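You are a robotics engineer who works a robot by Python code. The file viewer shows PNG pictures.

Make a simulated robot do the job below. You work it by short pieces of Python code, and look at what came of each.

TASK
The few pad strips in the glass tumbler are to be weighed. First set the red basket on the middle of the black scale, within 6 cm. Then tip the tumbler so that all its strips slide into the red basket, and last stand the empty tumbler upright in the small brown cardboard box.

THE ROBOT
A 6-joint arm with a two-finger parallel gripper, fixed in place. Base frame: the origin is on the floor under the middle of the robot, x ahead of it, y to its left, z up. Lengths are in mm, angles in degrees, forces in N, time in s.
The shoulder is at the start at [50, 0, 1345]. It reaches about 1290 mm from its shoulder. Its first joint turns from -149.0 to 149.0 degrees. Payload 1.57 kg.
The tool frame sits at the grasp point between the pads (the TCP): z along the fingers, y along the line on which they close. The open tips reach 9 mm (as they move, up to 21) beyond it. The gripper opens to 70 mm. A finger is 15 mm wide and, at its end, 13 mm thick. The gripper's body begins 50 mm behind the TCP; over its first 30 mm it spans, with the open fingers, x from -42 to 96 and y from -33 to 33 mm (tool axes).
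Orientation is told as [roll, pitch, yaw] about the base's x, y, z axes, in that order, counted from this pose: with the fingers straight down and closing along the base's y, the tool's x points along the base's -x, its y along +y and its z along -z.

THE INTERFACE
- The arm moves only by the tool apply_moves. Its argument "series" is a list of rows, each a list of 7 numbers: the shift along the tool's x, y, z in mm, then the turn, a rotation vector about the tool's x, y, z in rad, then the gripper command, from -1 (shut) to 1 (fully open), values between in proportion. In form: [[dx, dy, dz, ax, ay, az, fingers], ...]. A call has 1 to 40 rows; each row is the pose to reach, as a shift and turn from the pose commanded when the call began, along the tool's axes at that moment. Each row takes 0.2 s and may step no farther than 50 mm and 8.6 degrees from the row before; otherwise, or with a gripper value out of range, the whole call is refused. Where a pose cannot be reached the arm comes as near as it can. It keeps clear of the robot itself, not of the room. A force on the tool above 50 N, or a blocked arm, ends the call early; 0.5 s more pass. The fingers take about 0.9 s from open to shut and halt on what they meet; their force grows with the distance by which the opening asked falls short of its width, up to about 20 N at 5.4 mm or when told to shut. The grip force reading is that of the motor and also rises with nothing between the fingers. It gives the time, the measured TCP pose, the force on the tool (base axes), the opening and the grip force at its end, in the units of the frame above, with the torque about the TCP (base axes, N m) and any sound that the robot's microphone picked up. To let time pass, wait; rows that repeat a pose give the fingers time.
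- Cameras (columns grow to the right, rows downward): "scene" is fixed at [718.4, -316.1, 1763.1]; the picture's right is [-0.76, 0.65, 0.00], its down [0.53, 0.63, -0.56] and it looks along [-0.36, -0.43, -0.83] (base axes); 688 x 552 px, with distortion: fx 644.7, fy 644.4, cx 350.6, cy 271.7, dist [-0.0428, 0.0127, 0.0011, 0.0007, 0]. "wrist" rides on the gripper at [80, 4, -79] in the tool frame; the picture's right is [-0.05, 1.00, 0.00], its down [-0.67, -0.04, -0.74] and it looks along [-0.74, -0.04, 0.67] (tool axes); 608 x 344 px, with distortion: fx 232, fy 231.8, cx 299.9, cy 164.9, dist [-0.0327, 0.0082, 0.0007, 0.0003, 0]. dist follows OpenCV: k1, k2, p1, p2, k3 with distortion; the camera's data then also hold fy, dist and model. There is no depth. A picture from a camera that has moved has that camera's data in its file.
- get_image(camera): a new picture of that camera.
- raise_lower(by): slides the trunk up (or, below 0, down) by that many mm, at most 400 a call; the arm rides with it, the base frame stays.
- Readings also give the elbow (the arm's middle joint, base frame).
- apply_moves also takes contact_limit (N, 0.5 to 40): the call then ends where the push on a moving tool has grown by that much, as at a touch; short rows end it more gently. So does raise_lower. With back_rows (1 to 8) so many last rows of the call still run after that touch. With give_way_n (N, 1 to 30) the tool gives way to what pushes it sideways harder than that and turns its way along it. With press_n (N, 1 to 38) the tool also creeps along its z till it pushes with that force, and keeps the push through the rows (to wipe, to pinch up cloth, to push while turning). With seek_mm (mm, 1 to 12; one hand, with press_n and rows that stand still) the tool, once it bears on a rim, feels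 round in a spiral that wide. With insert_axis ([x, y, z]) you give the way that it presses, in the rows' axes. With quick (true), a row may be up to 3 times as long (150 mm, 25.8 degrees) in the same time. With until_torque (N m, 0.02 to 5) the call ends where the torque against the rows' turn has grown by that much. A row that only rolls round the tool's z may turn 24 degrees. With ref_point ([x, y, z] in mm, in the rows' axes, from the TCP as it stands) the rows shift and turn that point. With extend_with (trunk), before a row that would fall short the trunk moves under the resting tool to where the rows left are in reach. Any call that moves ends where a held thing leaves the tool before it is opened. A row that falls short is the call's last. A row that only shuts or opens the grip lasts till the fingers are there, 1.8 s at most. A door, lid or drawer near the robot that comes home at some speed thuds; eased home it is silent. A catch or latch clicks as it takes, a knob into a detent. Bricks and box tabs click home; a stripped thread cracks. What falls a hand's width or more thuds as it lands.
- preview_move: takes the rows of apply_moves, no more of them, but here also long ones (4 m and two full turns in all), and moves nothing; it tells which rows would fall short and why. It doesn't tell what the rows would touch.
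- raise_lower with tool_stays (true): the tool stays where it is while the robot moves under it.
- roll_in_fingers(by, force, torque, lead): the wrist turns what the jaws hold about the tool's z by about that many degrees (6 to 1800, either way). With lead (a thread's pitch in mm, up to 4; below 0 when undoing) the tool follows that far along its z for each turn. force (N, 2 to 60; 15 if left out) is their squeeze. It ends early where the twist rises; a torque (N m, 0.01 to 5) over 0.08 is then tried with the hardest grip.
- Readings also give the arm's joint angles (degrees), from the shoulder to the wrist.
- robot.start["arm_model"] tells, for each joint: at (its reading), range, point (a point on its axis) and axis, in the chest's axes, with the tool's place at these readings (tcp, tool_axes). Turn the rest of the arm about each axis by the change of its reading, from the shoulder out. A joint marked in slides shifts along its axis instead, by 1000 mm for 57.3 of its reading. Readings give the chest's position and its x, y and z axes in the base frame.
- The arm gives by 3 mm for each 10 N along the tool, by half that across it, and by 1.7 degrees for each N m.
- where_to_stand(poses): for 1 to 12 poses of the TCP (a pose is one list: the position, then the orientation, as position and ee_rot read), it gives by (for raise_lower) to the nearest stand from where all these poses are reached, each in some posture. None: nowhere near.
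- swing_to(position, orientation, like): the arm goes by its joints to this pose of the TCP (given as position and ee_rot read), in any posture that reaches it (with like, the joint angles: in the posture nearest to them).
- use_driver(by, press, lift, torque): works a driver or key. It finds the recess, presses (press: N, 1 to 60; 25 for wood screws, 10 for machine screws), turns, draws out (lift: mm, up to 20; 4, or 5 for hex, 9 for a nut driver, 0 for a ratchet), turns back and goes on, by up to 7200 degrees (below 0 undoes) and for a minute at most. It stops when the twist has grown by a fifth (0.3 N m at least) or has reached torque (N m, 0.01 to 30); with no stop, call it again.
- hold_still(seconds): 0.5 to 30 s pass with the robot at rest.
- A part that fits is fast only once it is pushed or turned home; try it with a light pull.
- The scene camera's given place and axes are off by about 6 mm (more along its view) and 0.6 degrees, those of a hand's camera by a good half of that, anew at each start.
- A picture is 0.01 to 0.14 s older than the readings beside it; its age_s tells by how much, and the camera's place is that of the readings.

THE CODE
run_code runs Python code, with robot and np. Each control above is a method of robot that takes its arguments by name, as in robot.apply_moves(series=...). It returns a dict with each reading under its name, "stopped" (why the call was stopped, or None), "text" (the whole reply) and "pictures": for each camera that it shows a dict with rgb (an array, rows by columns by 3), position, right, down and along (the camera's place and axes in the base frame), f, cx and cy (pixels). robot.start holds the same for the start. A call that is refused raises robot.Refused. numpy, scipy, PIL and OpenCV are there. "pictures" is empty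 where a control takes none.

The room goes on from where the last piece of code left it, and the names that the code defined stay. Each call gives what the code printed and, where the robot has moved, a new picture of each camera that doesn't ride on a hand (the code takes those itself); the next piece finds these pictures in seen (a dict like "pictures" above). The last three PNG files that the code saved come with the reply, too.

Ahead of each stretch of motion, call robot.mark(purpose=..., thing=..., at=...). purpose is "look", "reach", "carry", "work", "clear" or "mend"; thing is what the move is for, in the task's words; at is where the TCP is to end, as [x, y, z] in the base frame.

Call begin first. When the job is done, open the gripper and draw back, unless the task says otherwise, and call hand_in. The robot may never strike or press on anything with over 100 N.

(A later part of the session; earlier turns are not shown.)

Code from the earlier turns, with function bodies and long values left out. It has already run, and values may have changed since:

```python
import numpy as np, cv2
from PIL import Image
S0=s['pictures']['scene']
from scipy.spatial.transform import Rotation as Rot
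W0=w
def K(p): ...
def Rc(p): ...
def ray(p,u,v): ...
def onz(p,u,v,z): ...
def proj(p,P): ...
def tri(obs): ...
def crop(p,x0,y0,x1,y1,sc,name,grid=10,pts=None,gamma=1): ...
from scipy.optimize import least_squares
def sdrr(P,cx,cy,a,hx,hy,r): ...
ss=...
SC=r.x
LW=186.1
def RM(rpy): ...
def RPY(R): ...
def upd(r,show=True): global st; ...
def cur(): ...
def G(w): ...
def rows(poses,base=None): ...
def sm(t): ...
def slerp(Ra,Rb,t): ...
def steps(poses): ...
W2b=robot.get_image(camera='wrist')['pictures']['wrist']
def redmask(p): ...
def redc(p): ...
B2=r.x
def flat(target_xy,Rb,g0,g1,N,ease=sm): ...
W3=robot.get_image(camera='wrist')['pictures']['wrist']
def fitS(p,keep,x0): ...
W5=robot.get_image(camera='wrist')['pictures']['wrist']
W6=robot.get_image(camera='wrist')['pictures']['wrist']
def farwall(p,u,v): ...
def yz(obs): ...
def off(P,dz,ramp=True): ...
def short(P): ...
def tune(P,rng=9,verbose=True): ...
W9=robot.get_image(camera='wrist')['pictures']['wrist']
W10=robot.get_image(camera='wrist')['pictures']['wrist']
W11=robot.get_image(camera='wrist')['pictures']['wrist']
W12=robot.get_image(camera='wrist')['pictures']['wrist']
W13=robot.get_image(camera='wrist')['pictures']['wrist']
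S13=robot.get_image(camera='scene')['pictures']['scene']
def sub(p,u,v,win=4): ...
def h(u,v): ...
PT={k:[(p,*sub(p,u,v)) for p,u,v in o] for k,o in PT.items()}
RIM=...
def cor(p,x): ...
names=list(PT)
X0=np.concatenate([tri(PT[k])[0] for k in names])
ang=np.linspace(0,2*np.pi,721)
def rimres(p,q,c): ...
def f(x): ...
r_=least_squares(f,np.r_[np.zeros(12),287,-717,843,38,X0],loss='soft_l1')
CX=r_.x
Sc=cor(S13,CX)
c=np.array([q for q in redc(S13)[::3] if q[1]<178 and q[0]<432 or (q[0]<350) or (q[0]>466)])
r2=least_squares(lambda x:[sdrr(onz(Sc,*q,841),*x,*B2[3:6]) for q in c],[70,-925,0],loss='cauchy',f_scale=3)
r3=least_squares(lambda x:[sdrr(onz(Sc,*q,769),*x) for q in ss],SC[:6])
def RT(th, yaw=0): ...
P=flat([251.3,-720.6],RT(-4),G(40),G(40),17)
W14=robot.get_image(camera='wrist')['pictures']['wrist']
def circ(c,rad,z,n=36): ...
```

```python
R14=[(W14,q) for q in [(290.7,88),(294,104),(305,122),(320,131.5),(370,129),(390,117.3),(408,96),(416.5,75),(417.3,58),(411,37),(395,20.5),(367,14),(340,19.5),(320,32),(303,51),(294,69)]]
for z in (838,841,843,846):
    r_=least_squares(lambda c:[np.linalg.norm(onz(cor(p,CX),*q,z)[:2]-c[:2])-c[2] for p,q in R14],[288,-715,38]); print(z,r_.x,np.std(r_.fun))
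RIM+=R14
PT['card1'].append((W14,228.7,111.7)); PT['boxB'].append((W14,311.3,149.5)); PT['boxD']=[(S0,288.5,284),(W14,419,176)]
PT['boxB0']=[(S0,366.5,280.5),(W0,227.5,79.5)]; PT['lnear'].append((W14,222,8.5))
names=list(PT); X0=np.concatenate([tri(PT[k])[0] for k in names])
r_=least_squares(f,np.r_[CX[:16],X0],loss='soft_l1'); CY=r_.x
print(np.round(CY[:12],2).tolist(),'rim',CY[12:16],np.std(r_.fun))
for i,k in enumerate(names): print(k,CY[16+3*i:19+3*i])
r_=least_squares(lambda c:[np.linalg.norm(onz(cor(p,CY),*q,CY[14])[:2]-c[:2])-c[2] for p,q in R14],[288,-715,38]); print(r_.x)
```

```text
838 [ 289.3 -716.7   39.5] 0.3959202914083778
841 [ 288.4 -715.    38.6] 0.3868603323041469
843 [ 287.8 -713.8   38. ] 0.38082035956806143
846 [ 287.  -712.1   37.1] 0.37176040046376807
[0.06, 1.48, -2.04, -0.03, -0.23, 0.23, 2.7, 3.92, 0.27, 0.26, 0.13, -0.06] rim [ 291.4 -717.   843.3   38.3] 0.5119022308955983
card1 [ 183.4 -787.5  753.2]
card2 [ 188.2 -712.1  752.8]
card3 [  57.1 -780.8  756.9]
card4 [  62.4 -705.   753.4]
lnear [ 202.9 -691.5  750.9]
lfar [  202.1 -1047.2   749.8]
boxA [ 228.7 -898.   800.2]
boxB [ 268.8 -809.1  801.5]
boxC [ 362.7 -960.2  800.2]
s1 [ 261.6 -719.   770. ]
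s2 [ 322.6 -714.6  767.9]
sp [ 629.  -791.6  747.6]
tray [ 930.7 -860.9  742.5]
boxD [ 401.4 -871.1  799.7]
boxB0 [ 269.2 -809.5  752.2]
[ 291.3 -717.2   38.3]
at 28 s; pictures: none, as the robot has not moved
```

```python
robot.mark(purpose='reach',thing='glass tumbler',at=[252,-716.5,836])
p0,Ra=cur()
r=upd(robot.apply_moves(series=rows([(p0+[0,4.5,0],Ra,G(30))])),False)
r=upd(robot.raise_lower(by=float(836.5-r['position'][2])))
W15=robot.get_image(camera='wrist')['pictures']['wrist']
crop(cor(W15,CY),220,0,500,240,5,'w.png',pts=circ(CY[12:14],CY[15],CY[14]))
```

```text
clock: 30.4
position: [251.8, -716.4, 836.9]
ee_rot: [3.8, -0.1, -90.0]
ft_force: [0.5, -0.7, 0.2]
ft_torque: [0.0, -0.05, -0.02]
gripper_width: 30.1
grip_force: 0.1
joint angles: [75.3, 0.0, 7.5, 7.5, 3.7, -89.0, 14.7]
elbow: [215.6, -624.1, 1021.1]
trunk travel left (down, up): [-518.0, 452.0]
chest position: [-0.8, -0.3, 1023.2]
chest axes: [[1.0, 0.0, 0.0], [0.0, 1.0, 0.0], [0.0, 0.0, 1.0]]
at 30 s; pictures: scene, w.png
```

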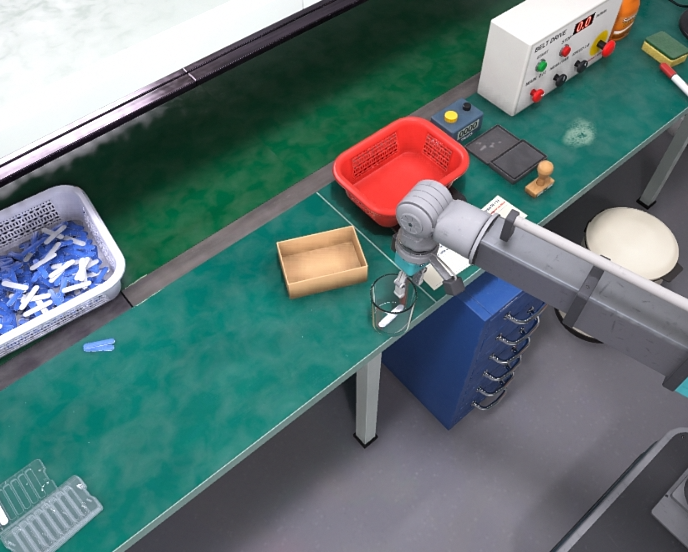

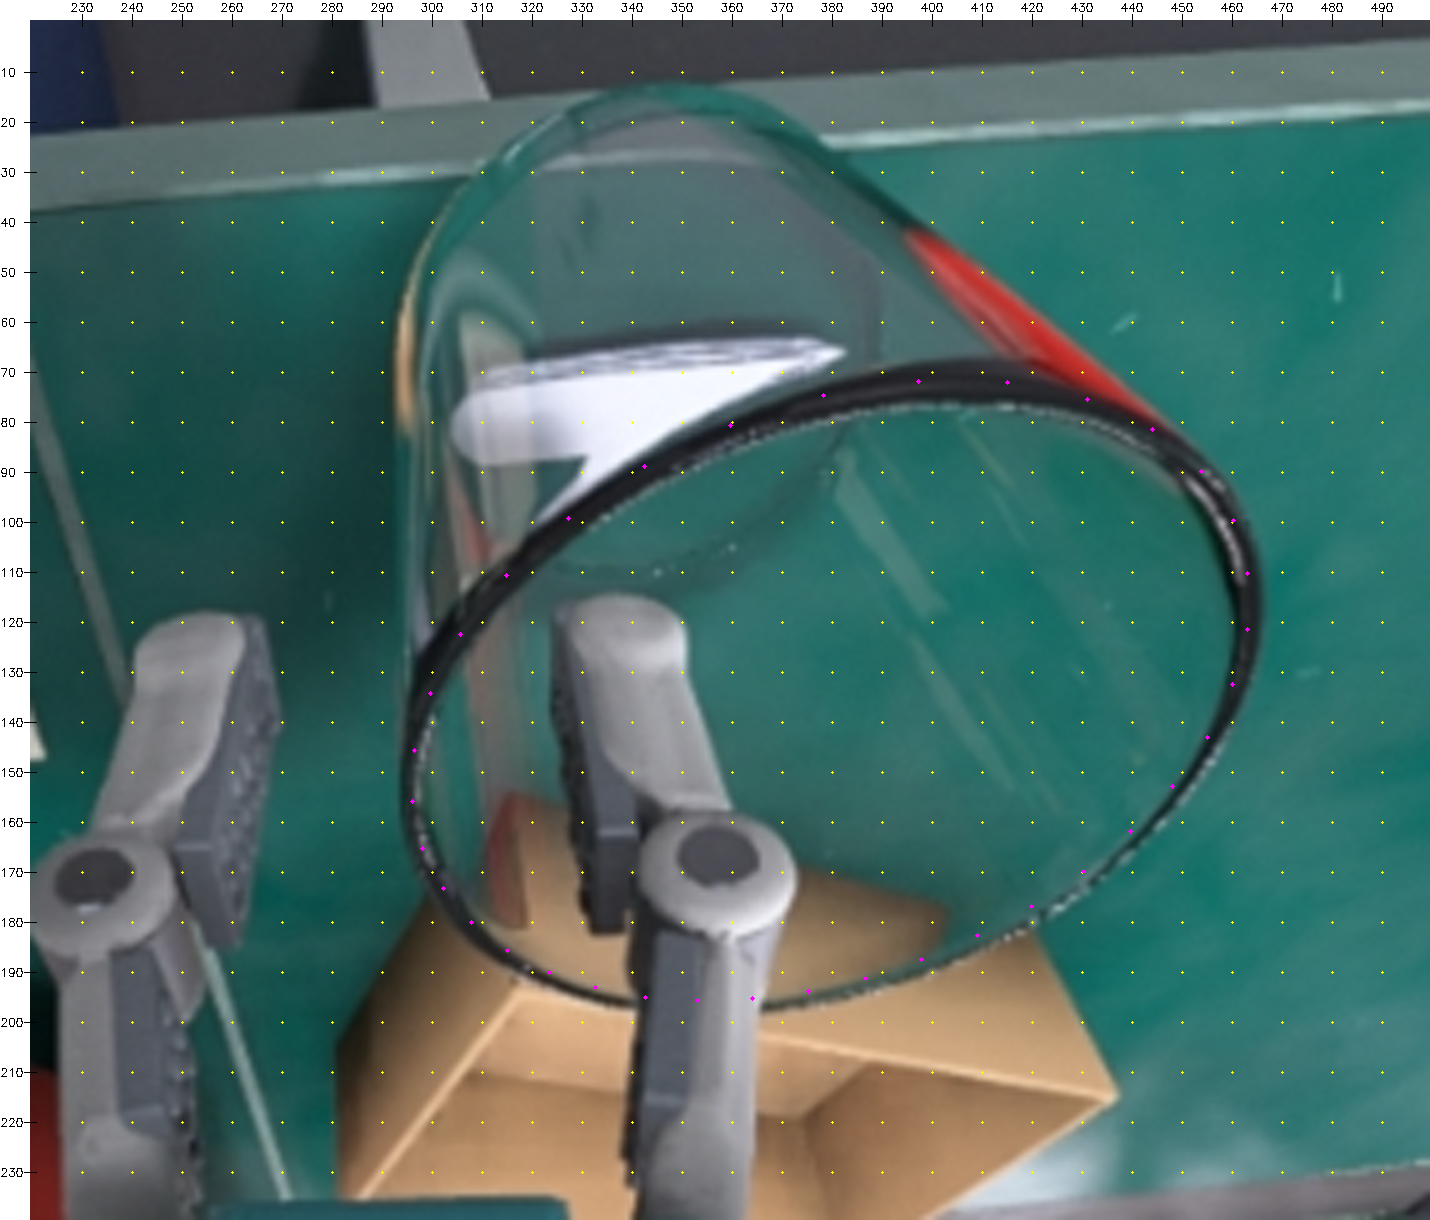

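```python
robot.mark(purpose='reach',thing='glass tumbler',at=[252,-716.5,837])
r=upd(robot.apply_moves(series=[[0,0,0,0,0,0,-1]]))
pt,Rt=cur()
W16=robot.get_image(camera='wrist')['pictures']['wrist']
if r['stopped'] is None and r['grip_force']>15 and r['gripper_width']<8:
    robot.mark(purpose='carry',thing='glass tumbler',at=[252,-716.5,917])
    r=upd(robot.raise_lower(by=80))
W17=robot.get_image(camera='wrist')['pictures']['wrist']
crop(W16,220,0,500,240,4,'a.png'); crop(W17,220,0,500,240,4,'b.png')
```

```text
clock: 31.4
position: [252.1, -716.3, 837.0]
ee_rot: [3.8, -0.1, -90.0]
ft_force: [1.4, -0.3, 0.2]
mean force: [0.62, 0.04, 0.36]
ft_torque: [-0.03, -0.03, -0.02]
gripper_width: 4.9
grip_force: 18.5
joint angles: [75.2, 0.0, 7.5, 7.5, 3.7, -88.9, 14.8]
elbow: [212.1, -618.2, 1023.3]
joints allow a turn about the tool's z of: [150.0, -180.0]
trunk travel left (down, up): [-518.0, 452.0]
chest position: [-0.8, -0.3, 1023.2]
chest axes: [[1.0, 0.0, 0.0], [0.0, 1.0, 0.0], [0.0, 0.0, 1.0]]
clock: 32.9
position: [250.7, -715.8, 917.2]
ee_rot: [3.7, -0.1, -90.0]
ft_force: [-0.6, -0.3, -2.7]
ft_torque: [0.0, 0.09, -0.01]
gripper_width: 4.9
grip_force: 18.4
joint angles: [75.2, 0.0, 7.5, 7.4, 3.5, -89.0, 14.8]
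elbow: [214.0, -620.5, 1105.4]
trunk travel left (down, up): [-598.0, 372.0]
chest position: [-0.4, -0.3, 1104.2]
chest axes: [[1.0, 0.0, 0.0], [0.0, 1.0, 0.0002], [0.0, -0.0002, 1.0]]
at 33 s; pictures: scene, a.png, b.png
```

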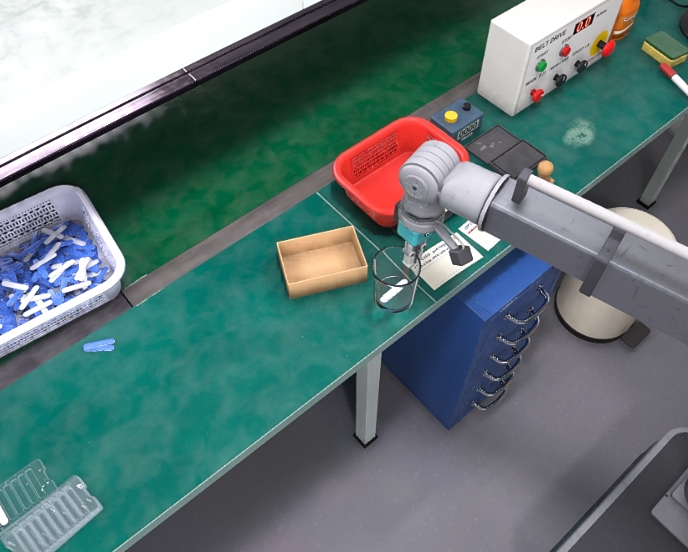

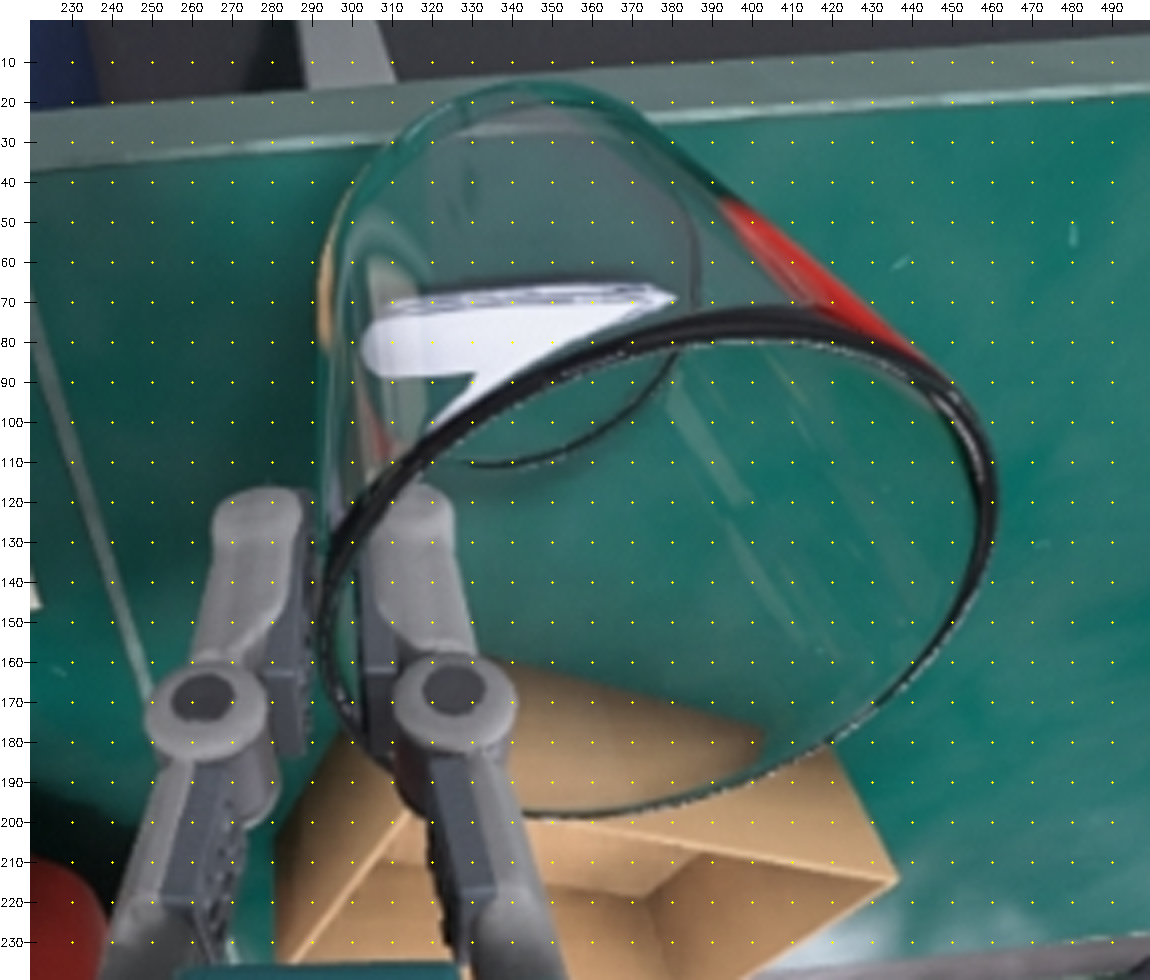

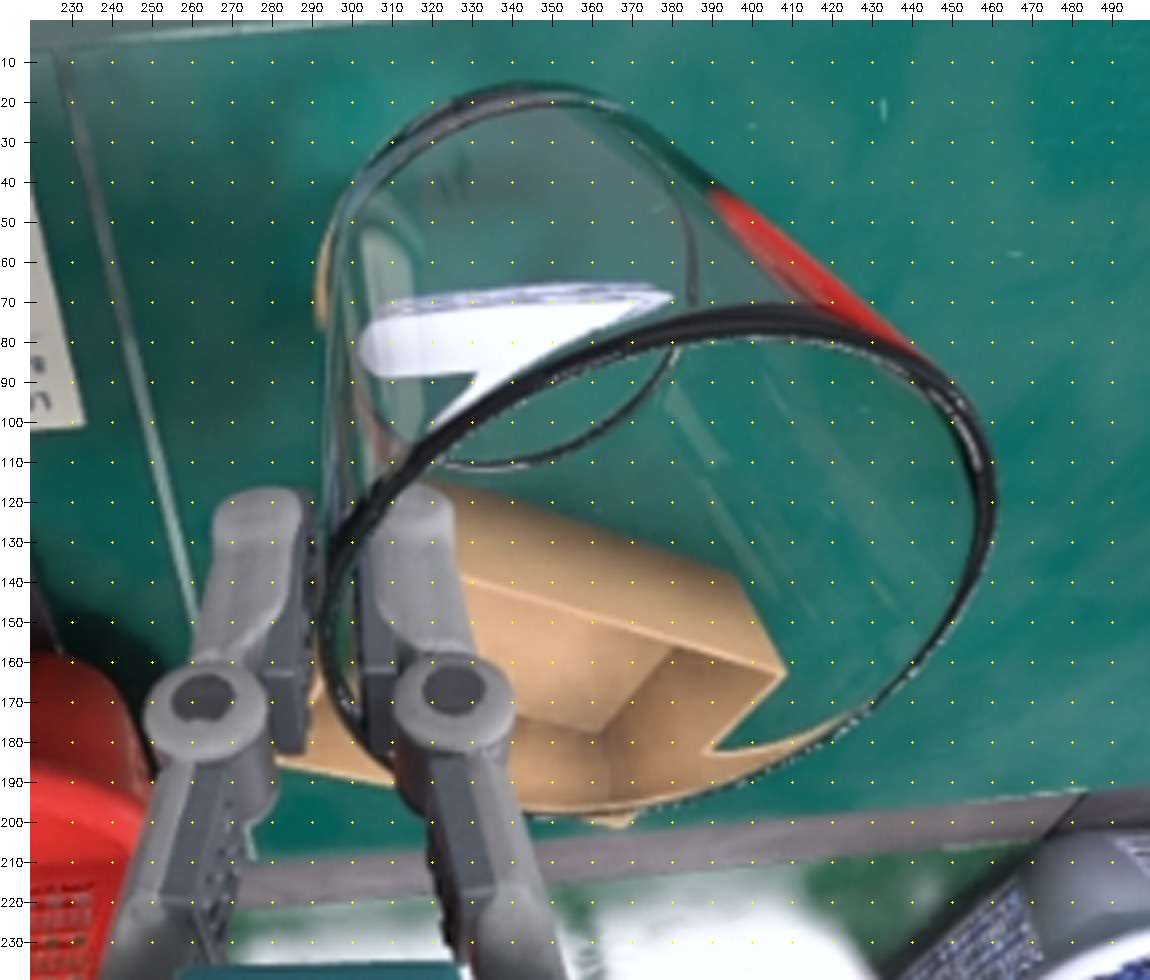

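```python
tc=np.array([pt[0]+37.7,-717.0])
TP=np.vstack([circ(tc,33.5+(39.8-33.5)*k/6,751+92*k/6,24) for k in range(7)]); TT=(TP-pt)@Rt
LIP=Rt.T@(np.array([tc[0]+38.4,tc[1],843])-pt); BOT=Rt.T@(np.array([*tc,751])-pt); AX=Rt.T@np.array([0,0,1.])
HAND=np.array([[x,y,z] for x in np.linspace(-42,96,10) for y in (-33,0,33) for z in (-50,-65,-80,-100)]+[[38*np.cos(a),38*np.sin(a),z] for a in np.linspace(0,6.28,16) for z in np.linspace(-90,-220,10)])
BC=np.array([72,-929.])
def rr(hx,hy,r,z,c,n=10):
    pts=[]
    for k,(sx,sy) in enumerate([(1,1),(-1,1),(-1,-1),(1,-1)]):
        for a in np.linspace(0,np.pi/2,n)+k*np.pi/2: pts.append([sx*(hx-r)+r*np.cos(a),sy*(hy-r)+r*np.sin(a)])
    pts=np.array(pts+[pts[0]]); s=np.r_[0,np.cumsum(np.linalg.norm(np.diff(pts,axis=0),axis=1))]; u=np.arange(0,s[-1],4)
    return np.c_[c[0]+np.interp(u,s,pts[:,0]),c[1]+np.interp(u,s,pts[:,1]),np.full(len(u),z)]
from scipy.spatial import cKDTree
BP=np.vstack([rr(125,96,54,843,BC),rr(117,88,46,844,BC)]+[rr(109-k*2.3,80-k*2.3,38-k*2,843-10*k,BC) for k in range(8)]); kd=cKDTree(BP)
def clear(p,R): return round(kd.query(p+TT@R.T)[0].min()),round(kd.query(p+HAND@R.T)[0].min())
p0,Ra=cur(); w0=p0-LW*Ra[:,2]
def pourpose(th,H,lipx):
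    R=RT(th); l=R@LIP; return np.array([lipx-l[0],BC[1]-l[1],H+LW*R[2,2]]),R
p1,Rb=pourpose(82,w0[2],92); w1=p1-LW*Rb[:,2]; print(w0,w1)
P=[];N=24
for i in range(1,N+1):
    R=slerp(Ra,Rb,1-(1-sm(i/N))**1.5); wv=w0+(w1-w0)*sm((i-3)/(N-3)); P.append((wv+LW*R[:,2],R,-1))
print(steps(P),[clear(p,R)[0] for p,R,g in P])
for H in (900,907):
  for th in (82,90,100,110,120,130):
    p,R=pourpose(th,H,92-(th-82)*1.0); print(H,th,'lip',p+R@LIP,'wrist',p-LW*R[:,2],clear(p,R),(p+TT@R.T)[:,2].min().round())
print(short(P)); Q=tune(P); print(short(Q))
crop(cor(S13,CY),320,100,490,250,6,'a.png',pts=rr(125,96,54,841,BC)[::3])
```

```text
[ 238.7 -715.5 1102.9] [ 264.7 -928.3 1102.9]
(np.float64(23.2), np.float64(6.2)) [134, 129, 121, 110, 97, 81, 66, 53, 43, 37, 37, 44, 57, 73, 90, 107, 123, 137, 147, 153, 158, 160, 161, 161]
900 82 lip [  92.  -929.   798.6] wrist [ 264.7 -928.3  900. ] (26, 6) 797.0
900 90 lip [  84.  -929.   823.7] wrist [ 269.2 -928.3  900. ] (27, 18) 822.0
900 100 lip [  74. -929.  857.] wrist [ 269.6 -928.3  900. ] (47, 31) 856.0
900 110 lip [  64.  -929.   891.6] wrist [ 264.1 -928.3  900. ] (78, 39) 890.0
900 120 lip [  54.  -929.   926.5] wrist [ 252.5 -928.3  900. ] (106, 40) 925.0
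900 130 lip [  44.  -929.   960.5] wrist [ 234.9 -928.3  900. ] (135, 30) 960.0
907 82 lip [  92.  -929.   805.6] wrist [ 264.7 -928.3  907. ] (28, 12) 804.0
907 90 lip [  84.  -929.   830.7] wrist [ 269.2 -928.3  907. ] (29, 25) 829.0
907 100 lip [  74. -929.  864.] wrist [ 269.6 -928.3  907. ] (53, 38) 863.0
907 110 lip [  64.  -929.   898.6] wrist [ 264.1 -928.3  907. ] (83, 45) 897.0
907 120 lip [  54.  -929.   933.5] wrist [ 252.5 -928.3  907. ] (111, 46) 932.0
907 130 lip [  44.  -929.   967.5] wrist [ 234.9 -928.3  907. ] (141, 36) 967.0
[]
trim [ 0.   0.   0.   0.   1.   1.   0.   0.   0.5  0.5  0.5  0.5 -0.5 -1.
 -1.  -2.  -1.  -1.  -1.  -0.5 -1.  -0.5 -0.5 -0.5] band [5 5 5 5 5 5 5 5 6 6 6 6 6 7 7 7 7 7 7 6 7 6 6 6]
[]
at 33 s; pictures: scene, a.png
```

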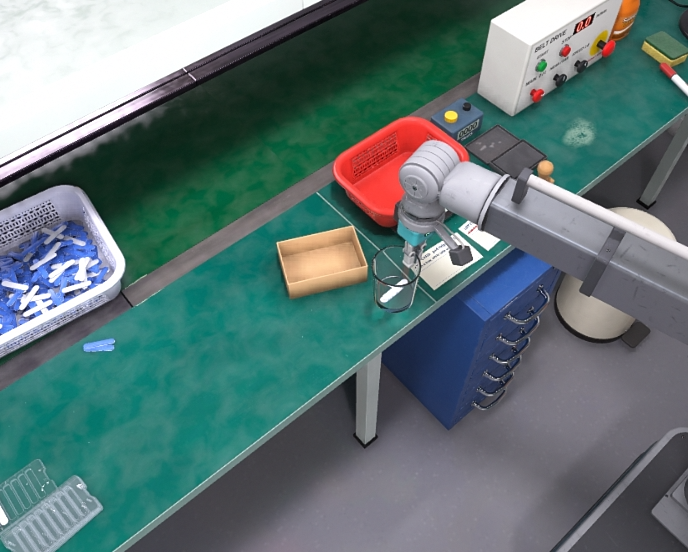

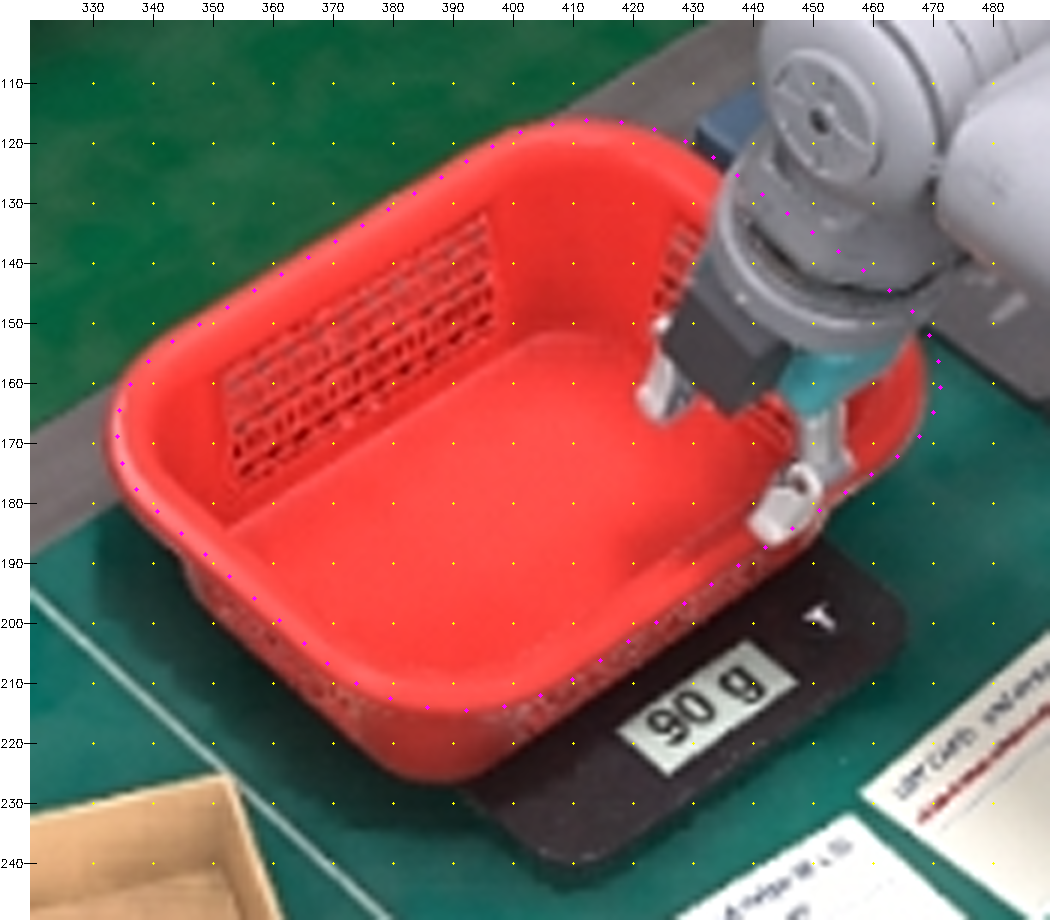

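```python
PP=[((a[0]+b[0])/2,a[1],-1) for a,b in zip(P,Q)]; assert not short(PP)
robot.mark(purpose='carry',thing='glass tumbler',at=pourpose(82,908,92)[0].tolist())
r=upd(robot.apply_moves(series=rows(PP)))
W18=robot.get_image(camera='wrist')['pictures']['wrist']; S18=robot.get_image(camera='scene')['pictures']['scene']
Image.fromarray(W18['rgb']).resize((1216,688),Image.LANCZOS).save('w.png')
crop(S18,230,20,490,250,5,'a.png')
```

```text
clock: 38.1
position: [80.2, -929.7, 1073.9]
ee_rot: [-81.7, 0.2, -90.0]
ft_force: [0.0, 0.9, -2.3]
ft_torque: [0.01, -0.13, 0.01]
gripper_width: 4.9
grip_force: 18.9
joint angles: [77.0, 0.0, 13.6, 13.6, -81.5, -102.9, 1.7]
elbow: [241.5, -830.8, 1100.7]
joints allow a turn about the tool's z of: [170.0, -170.0]
trunk travel left (down, up): [-598.0, 372.0]
chest position: [-0.5, -0.3, 1102.3]
chest axes: [[1.0, 0.0, 0.0], [0.0, 1.0, 0.0004], [0.0, -0.0004, 1.0]]
at 38 s; pictures: scene, w.png, a.png
```

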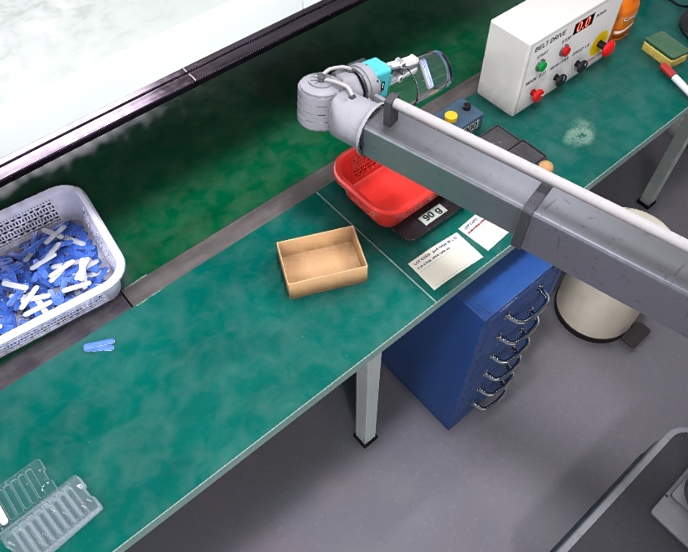

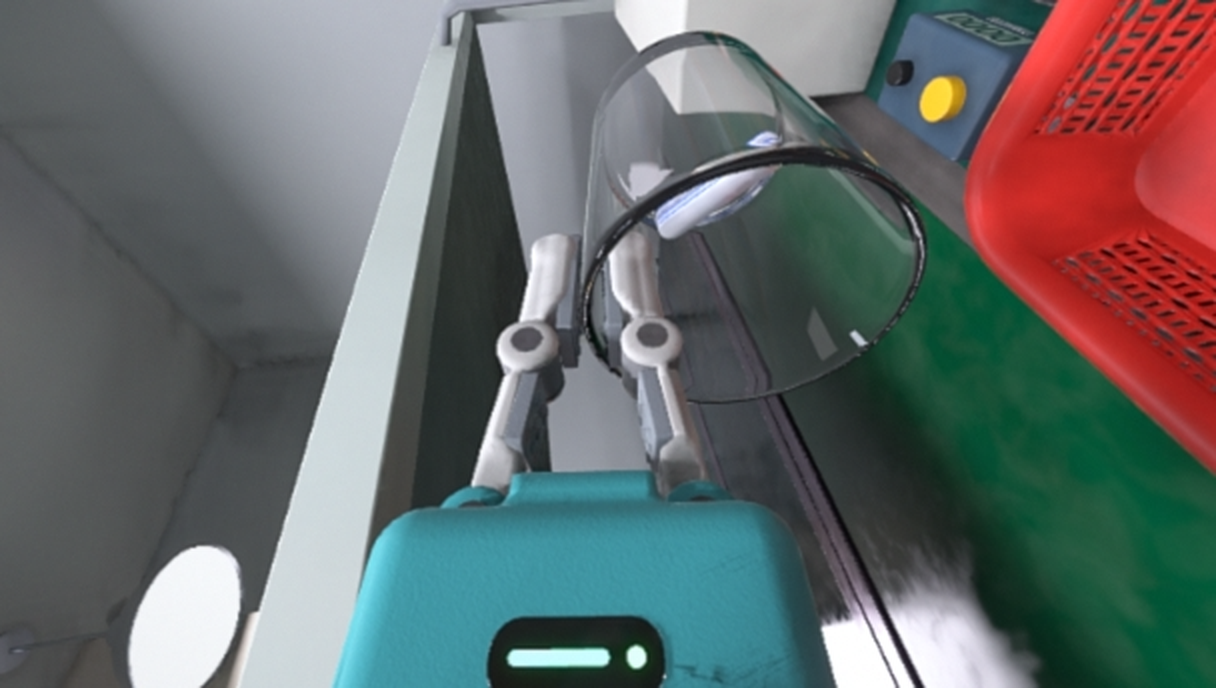

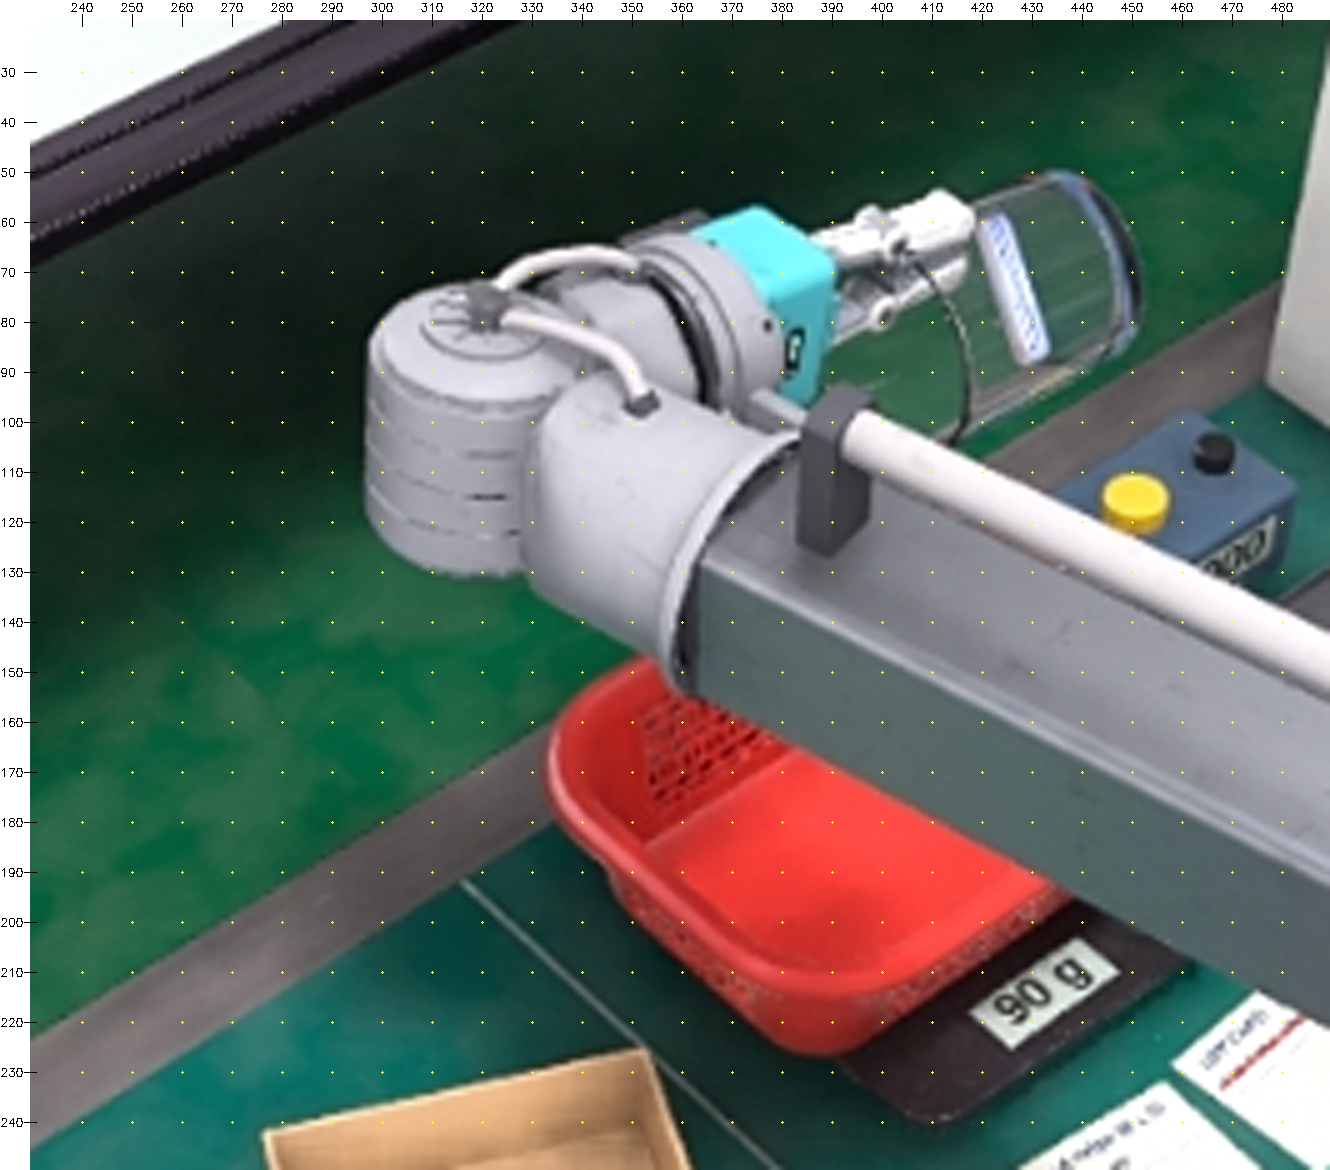

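```python
p,R=cur()
for a,b in (((421,58),(330,113)),((432,88),(387,70))):
    X,e=tri([(cor(S18,CY),*a),(cor(W18,CY),*b)]); print(X,e,R.T@(X-p))
print('lip',p+R@LIP,'bottom',p+R@BOT,[clear(p-[0,0,d],R) for d in (180,185,190)])
robot.mark(purpose='carry',thing='glass tumbler',at=(p-[0,0,187]).tolist())
r=upd(robot.raise_lower(by=-187))
W19=robot.get_image(camera='wrist')['pictures']['wrist']; S19=robot.get_image(camera='scene')['pictures']['scene']
Image.fromarray(W19['rgb']).resize((1216,688),Image.LANCZOS).save('w.png')
crop(S19,260,90,490,290,6,'a.png')
```

```text
[  13.  -963.  1038.5] [0.3, 0.3] [-33.4  25.3  71.6]
[  19.6 -925.9 1000.9] [2.4, 2.4] [ 3.5 63.5 70.5]
lip [  92.2 -930.1  998.5] bottom [  -2.6 -930.1 1029.6] [(30, 26), (29, 21), (28, 16)]
clock: 40.8
position: [80.3, -929.1, 887.1]
ee_rot: [-81.5, 0.1, -90.0]
ft_force: [-1.0, -0.2, -3.0]
ft_torque: [0.01, -0.17, -0.01]
gripper_width: 4.9
grip_force: 19.1
joint angles: [77.0, 0.0, 13.6, 13.6, -81.3, -102.8, 1.8]
elbow: [240.7, -832.5, 915.9]
trunk travel left (down, up): [-411.0, 559.0]
chest position: [0.9, -0.8, 915.4]
chest axes: [[1.0, 0.0, 0.0], [0.0, 1.0, 0.0003], [0.0, -0.0003, 1.0]]
at 41 s; pictures: scene, w.png, a.png
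```

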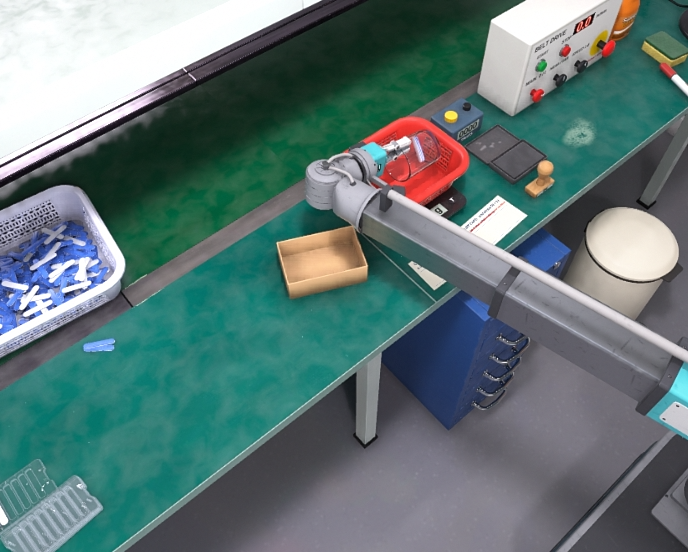

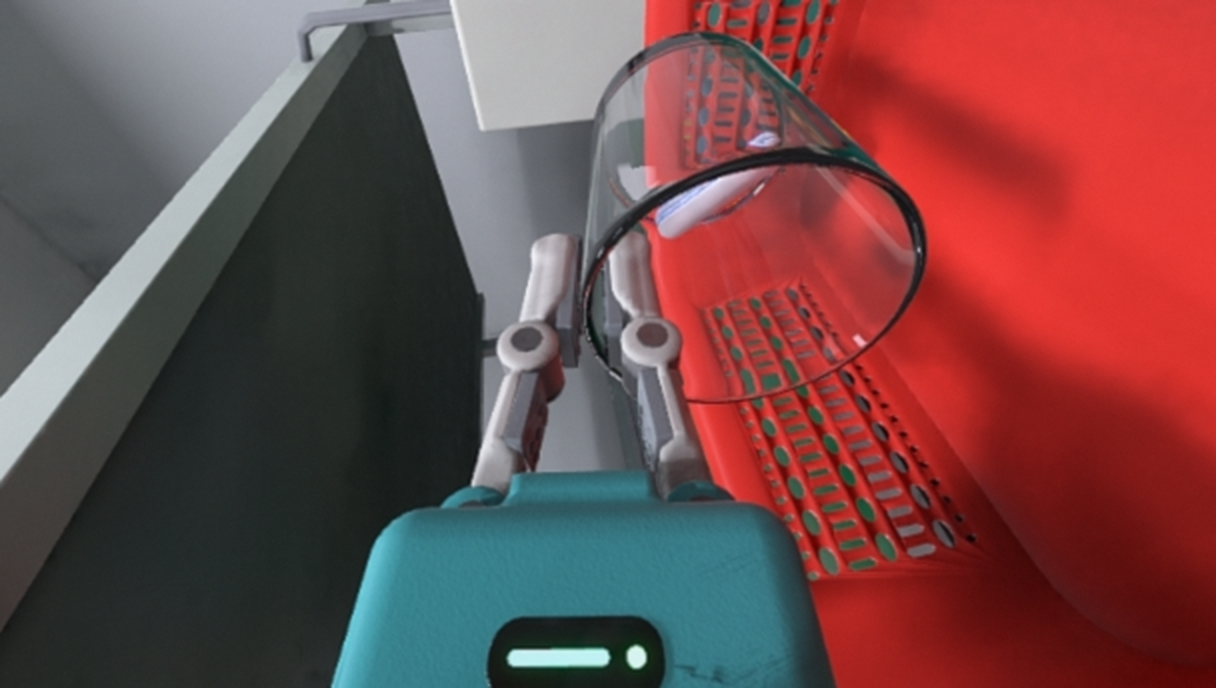

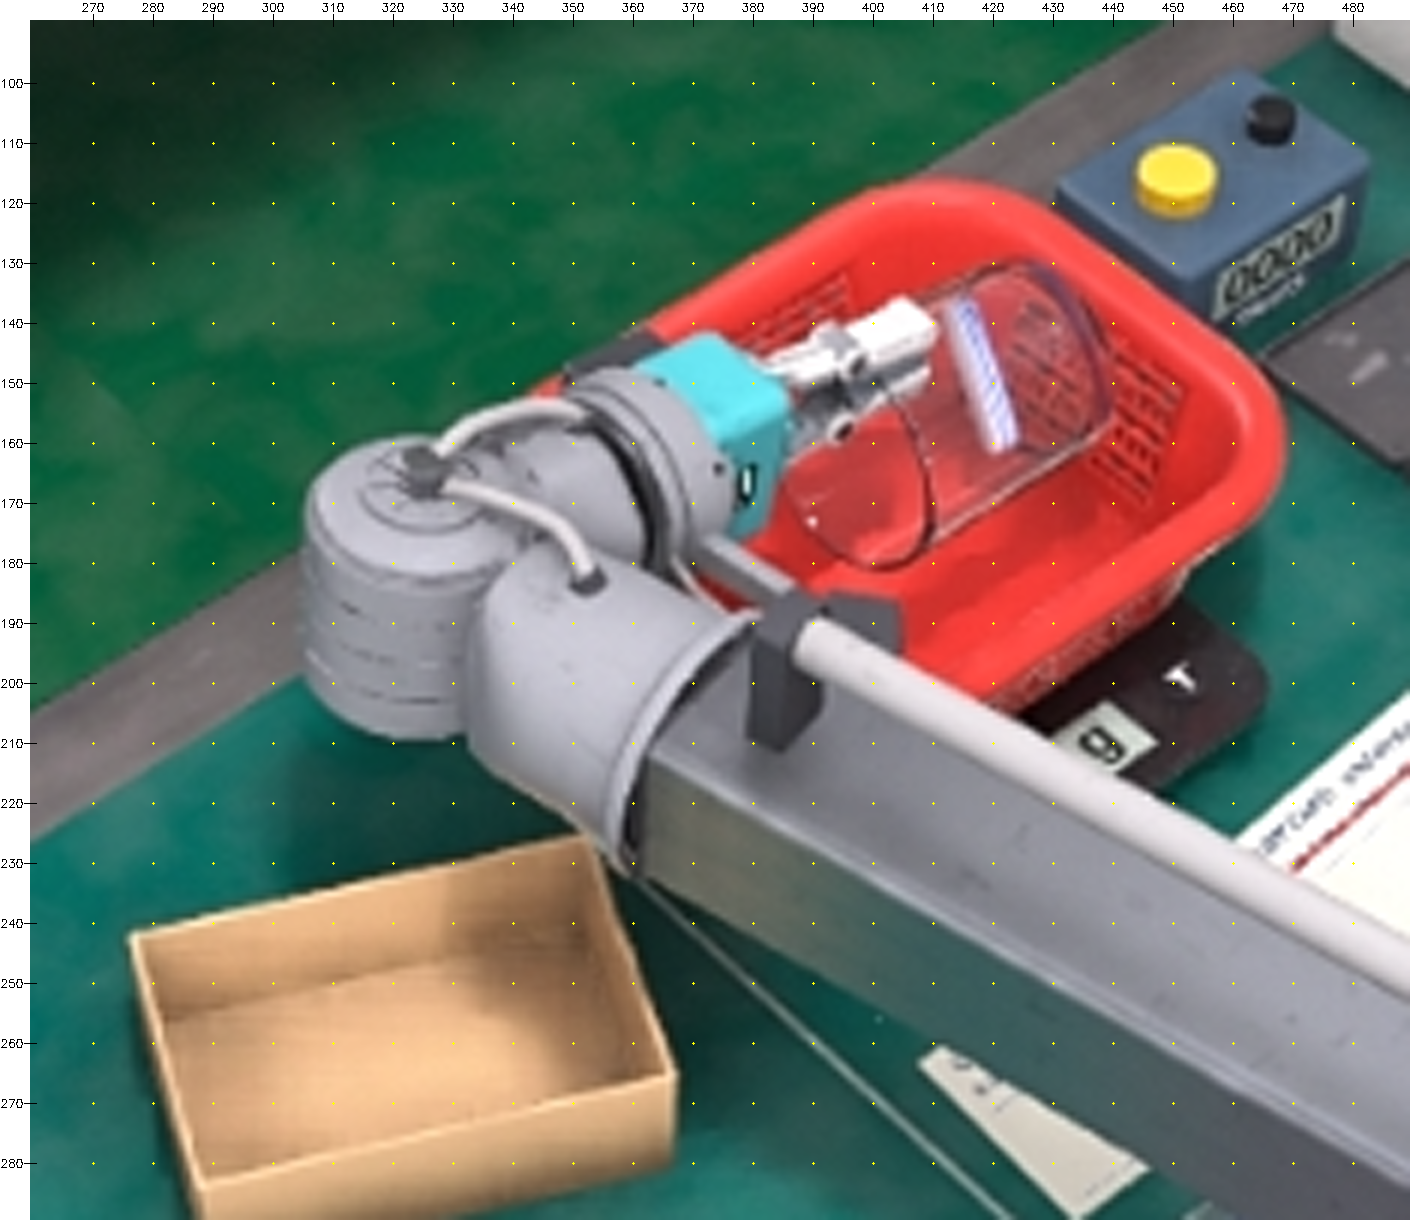

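```python
p0,Ra=cur(); H=(p0-LW*Ra[:,2])[2]
P=[];N=20
for i in range(1,N+1):
    t=sm(i/N); th=81.5+(122-81.5)*t; p,R=pourpose(th,H,92-40*t); P.append((p,R,-1))
Q=tune(P); PP=[((a[0]+b[0])/2,a[1],-1) for a,b in zip(P,Q)]; print(steps(PP),short(PP),[clear(p,R) for p,R,g in PP]); assert not short(PP)
robot.mark(purpose='work',thing='tip the tumbler into the red basket',at=PP[-1][0].tolist())
r=upd(robot.apply_moves(series=rows(PP)))
W20=robot.get_image(camera='wrist')['pictures']['wrist']; S20=robot.get_image(camera='scene')['pictures']['scene']
Image.fromarray(W20['rgb']).resize((1216,688),Image.LANCZOS).save('w.png')
crop(S20,280,40,490,250,6,'a.png')
```

```text
trim [-0.5 -1.5 -3.  -1.  -0.7  0.   0.   0.   0.   0.   0.   0.   0.  -1.
 -1.  -1.  -2.  -2.1 -1.5 -2.5] band [ 8 10 13  9 10  7  7  7  7  7  7  7  7  7  7  7  9  9  8 10]
(np.float64(9.7), np.float64(3.0)) [] [(28, 19), (29, 21), (28, 23), (29, 26), (29, 29), (30, 33), (34, 37), (42, 41), (54, 44), (68, 47), (75, 50), (83, 52), (91, 53), (98, 53), (105, 53), (111, 53), (116, 52), (120, 51), (122, 50), (123, 50)]
clock: 45.2
position: [92.3, -927.8, 1013.9]
ee_rot: [-122.0, 0.2, -90.1]
ft_force: [1.0, -0.2, -3.1]
ft_torque: [-0.02, -0.18, 0.02]
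gripper_width: 4.9
grip_force: 18.5
joint angles: [77.9, 0.0, 13.4, 13.4, -122.6, -100.2, -6.7]
elbow: [227.5, -829.8, 913.3]
joints allow a turn about the tool's z of: [170.0, -160.0]
trunk travel left (down, up): [-411.0, 559.0]
chest position: [0.9, -0.8, 915.1]
chest axes: [[1.0, 0.0, 0.0], [0.0, 1.0, 0.0003], [0.0, -0.0003, 1.0]]
heard: thud, thud, thud
at 45 s; pictures: scene, w.png, a.png
```

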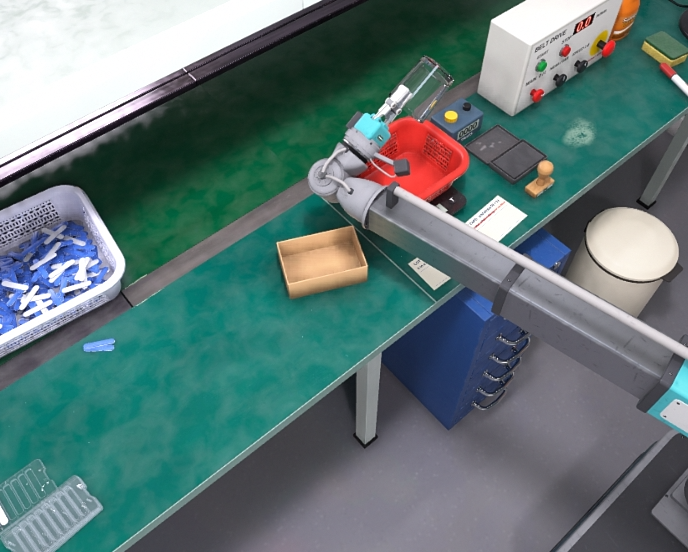

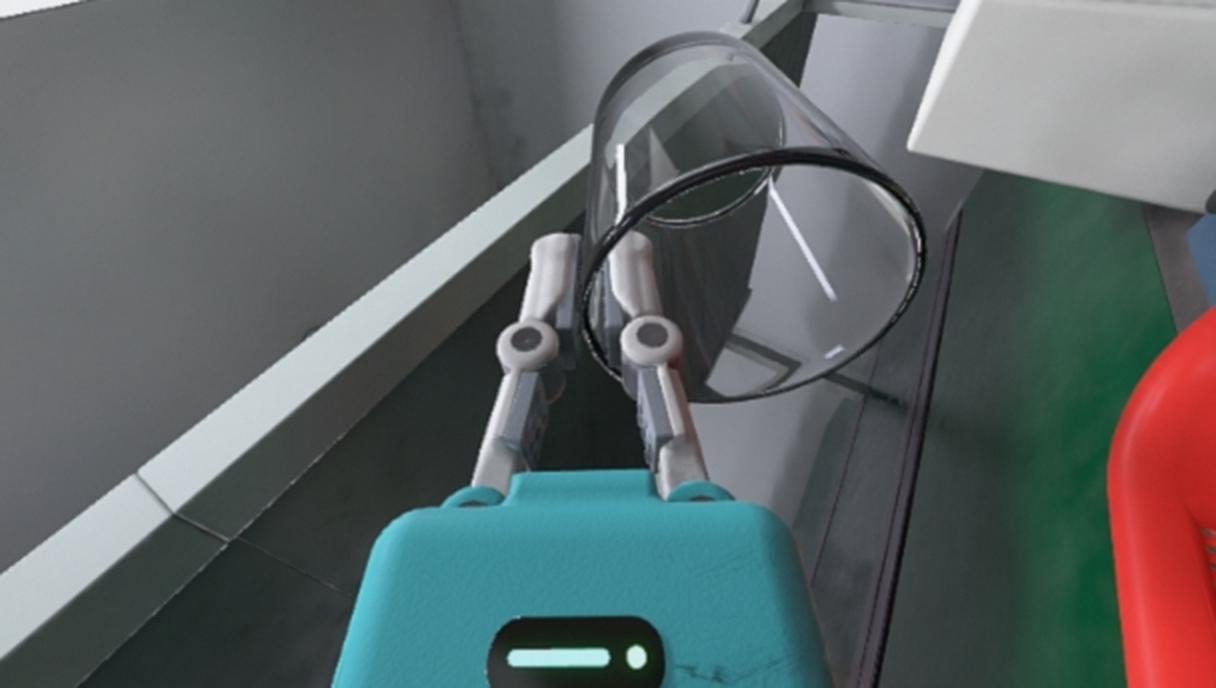

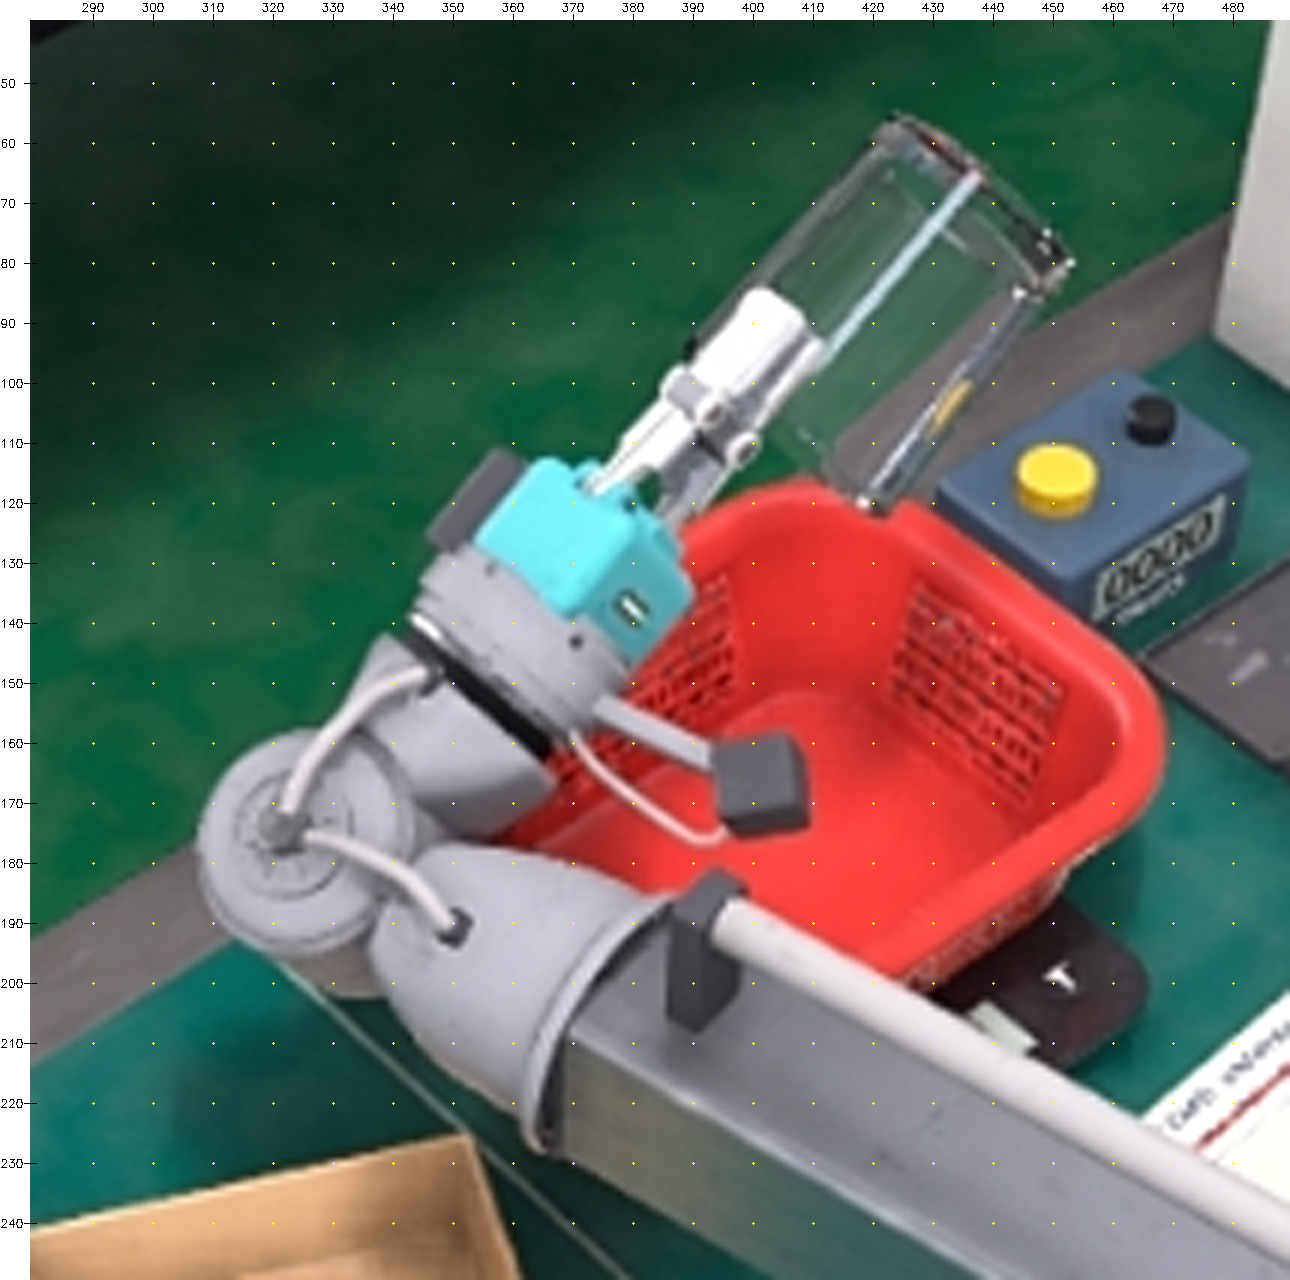

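```python
print('shelf edge',yz([(W18,*h(398,344)),(W19,*h(150,300))]),yz([(W18,*h(338,344)),(W19,*h(85,300))]))
bx=np.array([CY[16+3*names.index(k):19+3*names.index(k)] for k in ('boxA','boxB','boxD','boxC')]); BX=bx.mean(0)[:2]-[1.2,0]; print('box',BX,np.linalg.norm(np.diff(np.vstack([bx,bx[:1]]),axis=0),axis=1))
p0,Ra=cur(); w0=p0-LW*Ra[:,2]; Rb=RT(-4.2)
w1=np.array([*BX,0])-Rb@BOT-LW*Rb[:,2]+[0.8,1,0]
for up in (190,205,220):
    cl=[]
    for t in np.linspace(0,1,40):
        R=slerp(Ra,Rb,t); wv=w0+(w1-w0)*t; wv[2]=w0[2]+up; cl.append(clear(wv+LW*R[:,2],R)[0])
    print(up,min(cl),wv+LW*R[:,2])
```

```text
shelf edge [-1055.7  1186.5] [-1041.8  1214.5]
box [ 314.2 -884.6] [ 97.6 146.4  97.2 147.7]
190 1 [ 276.7 -883.1  919.7]
205 2 [ 276.7 -883.1  934.7]
220 15 [ 276.7 -883.1  949.7]
at 45 s; pictures: none, as the robot has not moved
```

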